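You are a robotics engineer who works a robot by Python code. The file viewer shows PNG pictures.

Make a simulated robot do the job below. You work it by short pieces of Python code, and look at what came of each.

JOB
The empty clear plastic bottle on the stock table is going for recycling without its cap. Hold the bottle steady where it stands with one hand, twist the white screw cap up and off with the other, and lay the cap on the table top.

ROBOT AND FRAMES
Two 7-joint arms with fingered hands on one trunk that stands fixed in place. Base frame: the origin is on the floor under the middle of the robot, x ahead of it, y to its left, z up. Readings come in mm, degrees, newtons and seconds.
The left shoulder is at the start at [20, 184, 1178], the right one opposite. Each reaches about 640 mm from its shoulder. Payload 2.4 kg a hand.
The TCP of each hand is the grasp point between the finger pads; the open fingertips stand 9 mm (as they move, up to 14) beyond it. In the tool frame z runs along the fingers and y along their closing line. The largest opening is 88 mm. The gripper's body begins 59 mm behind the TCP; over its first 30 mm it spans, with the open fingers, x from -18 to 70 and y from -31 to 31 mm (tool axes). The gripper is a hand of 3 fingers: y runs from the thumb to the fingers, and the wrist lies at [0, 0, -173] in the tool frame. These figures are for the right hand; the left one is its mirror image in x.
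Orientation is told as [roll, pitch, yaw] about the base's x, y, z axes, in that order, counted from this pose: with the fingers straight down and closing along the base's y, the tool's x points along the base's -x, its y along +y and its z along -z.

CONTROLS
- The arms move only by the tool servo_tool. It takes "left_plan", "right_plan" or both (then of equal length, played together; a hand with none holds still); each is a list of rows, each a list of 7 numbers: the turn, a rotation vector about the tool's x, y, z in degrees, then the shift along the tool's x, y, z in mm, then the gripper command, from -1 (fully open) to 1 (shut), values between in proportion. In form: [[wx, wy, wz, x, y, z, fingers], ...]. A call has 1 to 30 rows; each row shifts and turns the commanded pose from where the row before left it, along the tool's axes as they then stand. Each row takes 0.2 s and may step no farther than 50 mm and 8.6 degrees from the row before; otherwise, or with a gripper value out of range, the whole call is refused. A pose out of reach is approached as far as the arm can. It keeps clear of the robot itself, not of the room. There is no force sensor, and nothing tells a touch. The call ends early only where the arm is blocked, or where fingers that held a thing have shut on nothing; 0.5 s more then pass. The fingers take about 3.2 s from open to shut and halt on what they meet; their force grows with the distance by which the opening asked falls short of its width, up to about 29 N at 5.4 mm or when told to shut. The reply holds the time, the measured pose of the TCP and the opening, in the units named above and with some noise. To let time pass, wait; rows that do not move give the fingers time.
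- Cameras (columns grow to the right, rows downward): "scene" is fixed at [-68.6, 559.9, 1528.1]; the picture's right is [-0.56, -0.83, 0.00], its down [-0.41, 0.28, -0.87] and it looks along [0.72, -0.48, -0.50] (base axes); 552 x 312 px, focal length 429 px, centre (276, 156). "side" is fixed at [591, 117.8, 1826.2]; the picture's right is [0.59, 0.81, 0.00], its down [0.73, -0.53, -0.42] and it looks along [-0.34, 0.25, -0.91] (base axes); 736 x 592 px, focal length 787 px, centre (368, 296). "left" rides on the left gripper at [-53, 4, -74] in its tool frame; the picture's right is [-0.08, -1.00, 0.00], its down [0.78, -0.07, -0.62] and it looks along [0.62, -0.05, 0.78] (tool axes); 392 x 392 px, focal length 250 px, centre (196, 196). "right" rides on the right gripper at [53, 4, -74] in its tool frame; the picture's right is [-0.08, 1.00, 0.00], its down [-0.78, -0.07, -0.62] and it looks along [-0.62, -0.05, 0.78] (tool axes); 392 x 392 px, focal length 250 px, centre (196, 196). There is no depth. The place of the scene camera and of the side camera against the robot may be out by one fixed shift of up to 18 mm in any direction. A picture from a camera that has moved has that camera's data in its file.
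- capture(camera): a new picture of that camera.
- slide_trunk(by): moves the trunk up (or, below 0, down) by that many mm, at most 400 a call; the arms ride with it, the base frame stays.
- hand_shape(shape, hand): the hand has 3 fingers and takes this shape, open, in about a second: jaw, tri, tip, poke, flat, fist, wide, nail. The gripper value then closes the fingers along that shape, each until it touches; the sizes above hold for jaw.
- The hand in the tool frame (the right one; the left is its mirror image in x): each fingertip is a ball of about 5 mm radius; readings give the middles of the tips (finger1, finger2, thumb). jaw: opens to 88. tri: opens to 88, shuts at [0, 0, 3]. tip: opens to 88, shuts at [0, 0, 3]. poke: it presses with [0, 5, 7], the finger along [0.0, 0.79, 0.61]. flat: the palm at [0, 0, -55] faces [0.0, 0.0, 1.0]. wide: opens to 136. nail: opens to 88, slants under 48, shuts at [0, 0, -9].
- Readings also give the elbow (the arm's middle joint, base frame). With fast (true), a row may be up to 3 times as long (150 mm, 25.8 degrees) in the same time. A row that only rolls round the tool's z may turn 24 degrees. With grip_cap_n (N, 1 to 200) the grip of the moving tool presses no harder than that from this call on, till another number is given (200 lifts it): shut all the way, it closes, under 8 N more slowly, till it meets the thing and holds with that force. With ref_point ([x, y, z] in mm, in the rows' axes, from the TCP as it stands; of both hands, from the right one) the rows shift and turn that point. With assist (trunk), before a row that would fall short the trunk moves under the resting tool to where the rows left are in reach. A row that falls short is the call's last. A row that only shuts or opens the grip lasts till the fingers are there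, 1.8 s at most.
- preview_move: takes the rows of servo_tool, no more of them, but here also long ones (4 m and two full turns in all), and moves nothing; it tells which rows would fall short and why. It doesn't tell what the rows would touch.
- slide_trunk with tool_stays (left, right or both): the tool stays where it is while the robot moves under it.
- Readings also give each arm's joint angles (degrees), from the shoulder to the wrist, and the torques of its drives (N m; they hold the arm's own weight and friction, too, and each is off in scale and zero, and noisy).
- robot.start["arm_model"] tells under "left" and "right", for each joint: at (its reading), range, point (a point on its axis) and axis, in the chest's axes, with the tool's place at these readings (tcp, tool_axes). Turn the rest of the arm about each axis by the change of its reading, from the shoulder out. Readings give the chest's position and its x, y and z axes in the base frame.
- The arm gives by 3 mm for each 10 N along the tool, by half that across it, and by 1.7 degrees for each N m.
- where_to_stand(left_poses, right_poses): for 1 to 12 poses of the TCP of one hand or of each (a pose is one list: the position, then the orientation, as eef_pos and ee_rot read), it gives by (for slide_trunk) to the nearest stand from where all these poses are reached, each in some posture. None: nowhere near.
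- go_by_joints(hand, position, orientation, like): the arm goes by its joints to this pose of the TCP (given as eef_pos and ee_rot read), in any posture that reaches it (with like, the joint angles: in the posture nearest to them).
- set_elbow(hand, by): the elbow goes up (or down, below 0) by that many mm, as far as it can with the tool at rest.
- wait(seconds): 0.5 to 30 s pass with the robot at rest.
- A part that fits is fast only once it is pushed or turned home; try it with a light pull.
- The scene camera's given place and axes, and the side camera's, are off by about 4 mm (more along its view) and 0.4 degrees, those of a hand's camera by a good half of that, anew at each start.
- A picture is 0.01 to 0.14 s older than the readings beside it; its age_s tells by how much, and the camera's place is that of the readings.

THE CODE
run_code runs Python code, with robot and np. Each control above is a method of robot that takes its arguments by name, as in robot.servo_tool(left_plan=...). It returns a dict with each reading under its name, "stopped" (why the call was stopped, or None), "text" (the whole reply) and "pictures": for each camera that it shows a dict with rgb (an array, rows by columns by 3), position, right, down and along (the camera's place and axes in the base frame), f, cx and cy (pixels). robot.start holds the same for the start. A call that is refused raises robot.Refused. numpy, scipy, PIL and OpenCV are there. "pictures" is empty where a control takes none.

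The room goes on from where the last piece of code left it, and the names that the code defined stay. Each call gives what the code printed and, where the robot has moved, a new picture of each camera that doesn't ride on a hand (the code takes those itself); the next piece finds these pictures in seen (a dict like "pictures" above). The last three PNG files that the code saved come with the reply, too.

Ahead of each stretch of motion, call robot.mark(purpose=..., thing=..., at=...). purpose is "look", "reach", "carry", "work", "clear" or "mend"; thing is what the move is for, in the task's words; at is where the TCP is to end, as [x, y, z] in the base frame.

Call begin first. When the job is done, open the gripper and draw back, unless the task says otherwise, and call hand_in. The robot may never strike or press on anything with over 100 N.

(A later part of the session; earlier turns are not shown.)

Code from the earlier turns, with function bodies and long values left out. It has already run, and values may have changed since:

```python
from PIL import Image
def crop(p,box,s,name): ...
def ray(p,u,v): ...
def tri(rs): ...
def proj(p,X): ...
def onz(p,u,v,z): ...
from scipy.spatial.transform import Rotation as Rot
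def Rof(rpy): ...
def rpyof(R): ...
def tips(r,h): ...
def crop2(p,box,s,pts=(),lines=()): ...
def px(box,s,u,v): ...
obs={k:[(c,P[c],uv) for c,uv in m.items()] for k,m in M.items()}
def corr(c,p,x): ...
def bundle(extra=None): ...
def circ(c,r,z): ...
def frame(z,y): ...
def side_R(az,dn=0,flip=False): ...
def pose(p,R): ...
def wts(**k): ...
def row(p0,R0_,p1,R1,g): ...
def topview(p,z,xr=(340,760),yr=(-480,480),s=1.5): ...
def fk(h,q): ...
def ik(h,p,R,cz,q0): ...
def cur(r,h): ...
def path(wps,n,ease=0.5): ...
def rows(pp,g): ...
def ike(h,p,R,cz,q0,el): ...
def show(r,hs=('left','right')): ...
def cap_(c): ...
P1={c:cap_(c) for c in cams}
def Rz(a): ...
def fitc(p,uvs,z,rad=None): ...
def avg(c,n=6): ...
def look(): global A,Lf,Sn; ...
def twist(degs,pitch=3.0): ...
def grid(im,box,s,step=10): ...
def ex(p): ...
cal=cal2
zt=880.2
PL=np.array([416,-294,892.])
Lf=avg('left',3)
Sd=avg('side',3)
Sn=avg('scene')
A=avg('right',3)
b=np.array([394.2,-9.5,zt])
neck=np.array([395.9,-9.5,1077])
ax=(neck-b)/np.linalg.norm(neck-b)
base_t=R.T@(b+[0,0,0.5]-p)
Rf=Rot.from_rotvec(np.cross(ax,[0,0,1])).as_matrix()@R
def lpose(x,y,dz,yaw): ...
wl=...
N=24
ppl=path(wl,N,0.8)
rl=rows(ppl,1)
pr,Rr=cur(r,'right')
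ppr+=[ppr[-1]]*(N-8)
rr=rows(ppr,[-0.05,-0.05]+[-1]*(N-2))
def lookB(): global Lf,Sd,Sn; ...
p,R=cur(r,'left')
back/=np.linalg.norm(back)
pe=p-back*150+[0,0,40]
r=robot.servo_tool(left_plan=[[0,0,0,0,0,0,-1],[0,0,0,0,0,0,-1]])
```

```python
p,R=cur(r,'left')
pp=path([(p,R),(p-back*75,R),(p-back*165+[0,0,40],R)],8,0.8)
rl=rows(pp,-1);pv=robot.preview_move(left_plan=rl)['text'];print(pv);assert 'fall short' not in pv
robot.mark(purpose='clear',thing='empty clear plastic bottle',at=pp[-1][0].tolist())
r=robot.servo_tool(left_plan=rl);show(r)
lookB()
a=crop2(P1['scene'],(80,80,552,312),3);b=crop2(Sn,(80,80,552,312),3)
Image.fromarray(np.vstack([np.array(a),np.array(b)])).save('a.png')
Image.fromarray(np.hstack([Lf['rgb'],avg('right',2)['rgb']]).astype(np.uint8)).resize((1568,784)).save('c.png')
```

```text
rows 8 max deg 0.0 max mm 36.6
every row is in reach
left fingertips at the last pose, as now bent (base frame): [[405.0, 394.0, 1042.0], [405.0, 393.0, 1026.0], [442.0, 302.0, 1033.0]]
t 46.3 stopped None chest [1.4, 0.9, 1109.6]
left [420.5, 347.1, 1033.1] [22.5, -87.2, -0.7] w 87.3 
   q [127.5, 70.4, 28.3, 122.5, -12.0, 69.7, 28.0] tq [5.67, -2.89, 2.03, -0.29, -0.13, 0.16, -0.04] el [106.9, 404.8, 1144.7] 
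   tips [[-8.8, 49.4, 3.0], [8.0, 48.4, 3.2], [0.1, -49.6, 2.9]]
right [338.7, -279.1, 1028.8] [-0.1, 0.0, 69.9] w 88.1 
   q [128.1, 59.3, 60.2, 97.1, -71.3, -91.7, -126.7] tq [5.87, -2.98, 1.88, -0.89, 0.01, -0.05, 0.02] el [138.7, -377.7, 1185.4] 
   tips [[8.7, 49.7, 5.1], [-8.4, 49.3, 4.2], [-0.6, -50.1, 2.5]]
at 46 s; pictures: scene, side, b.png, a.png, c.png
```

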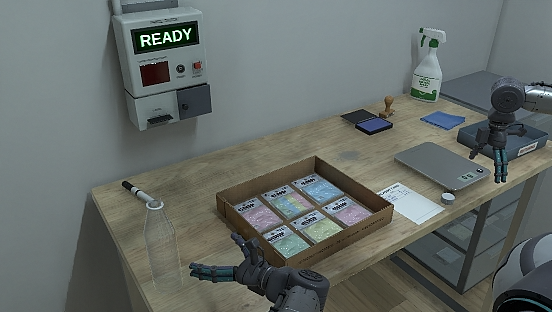

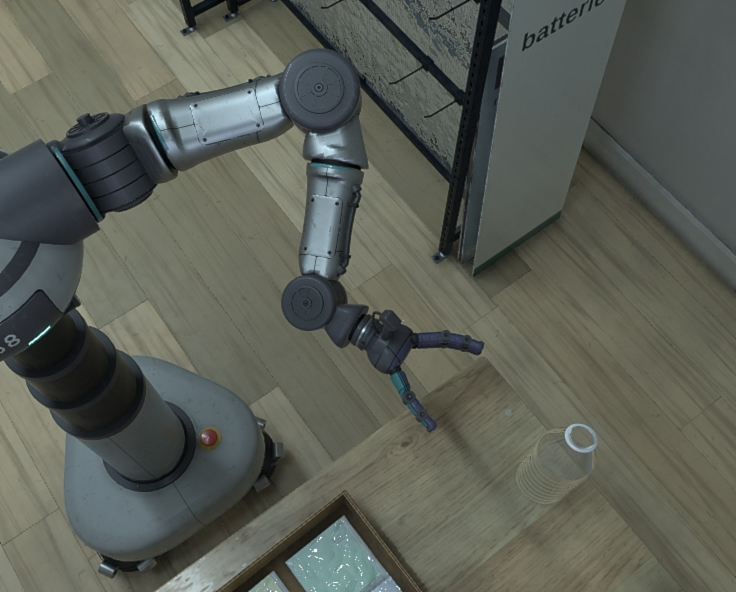

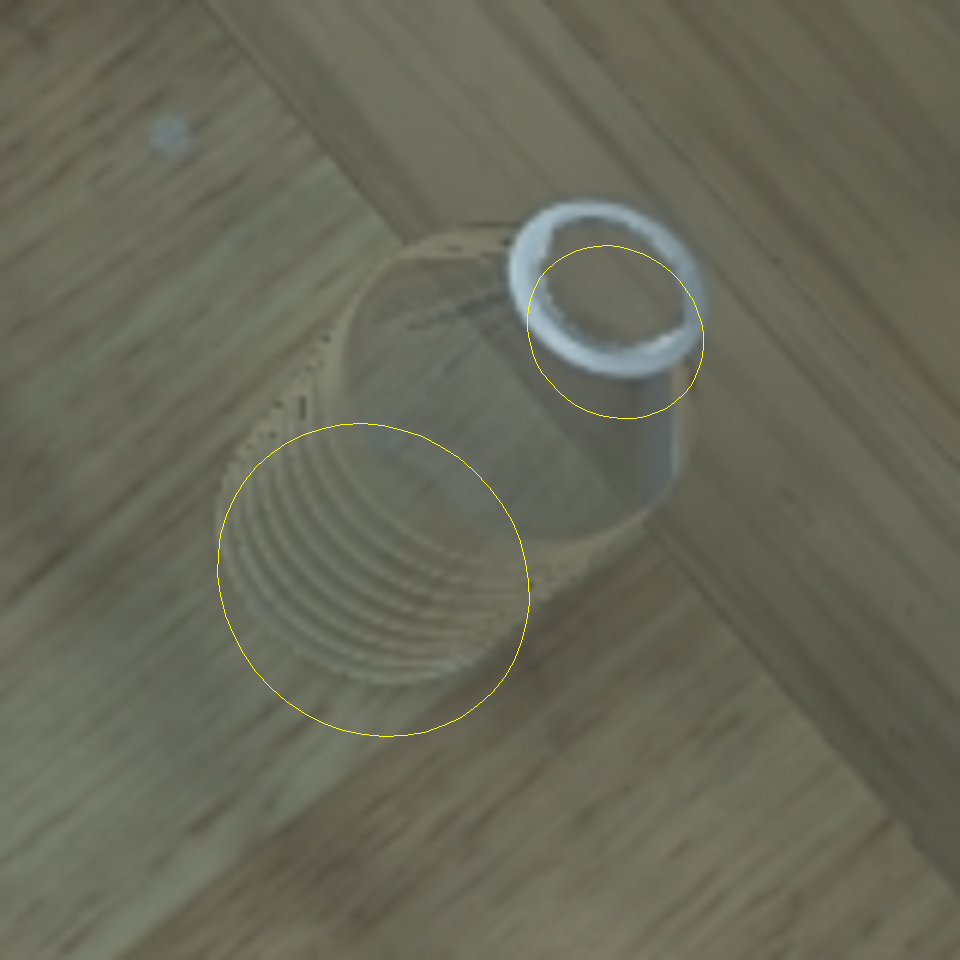

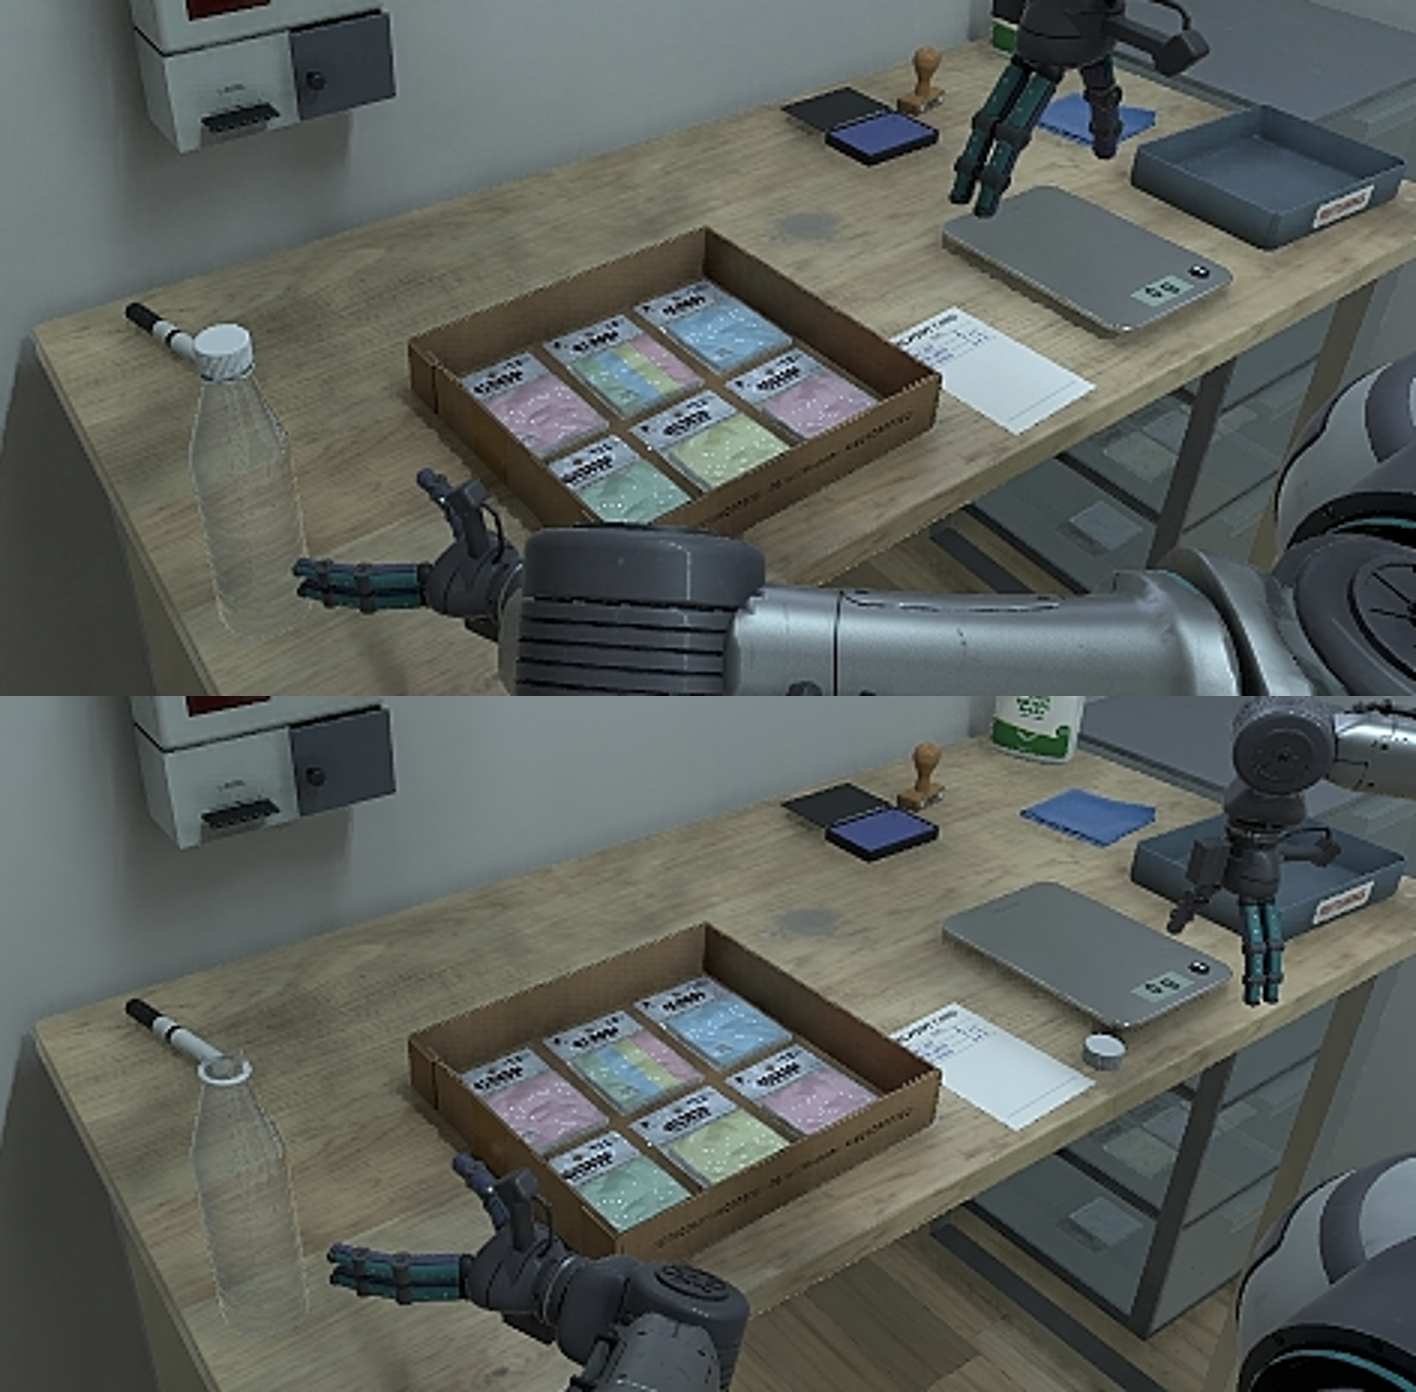

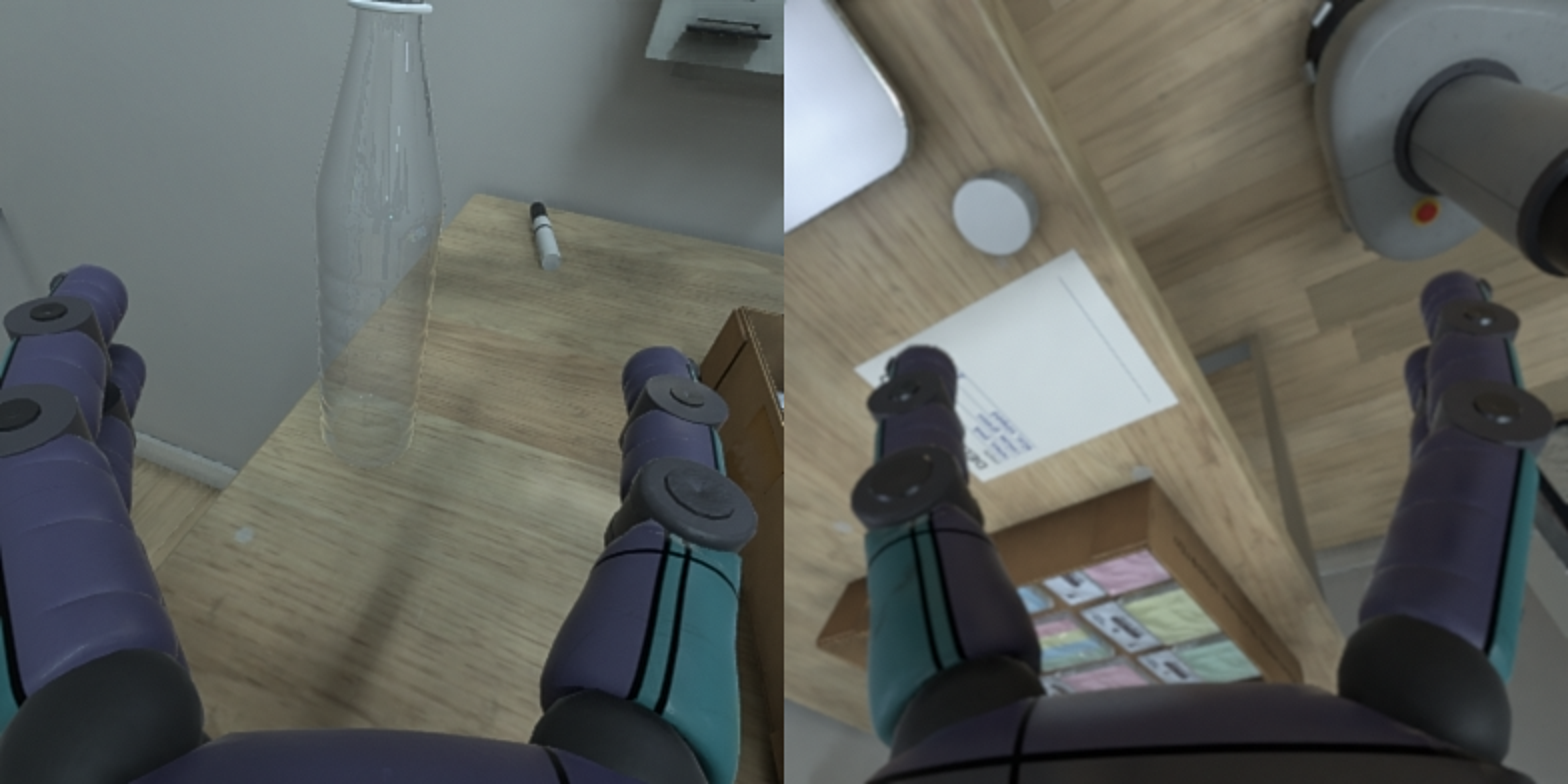

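Request:
hand_in()

```text
Handed in.
```

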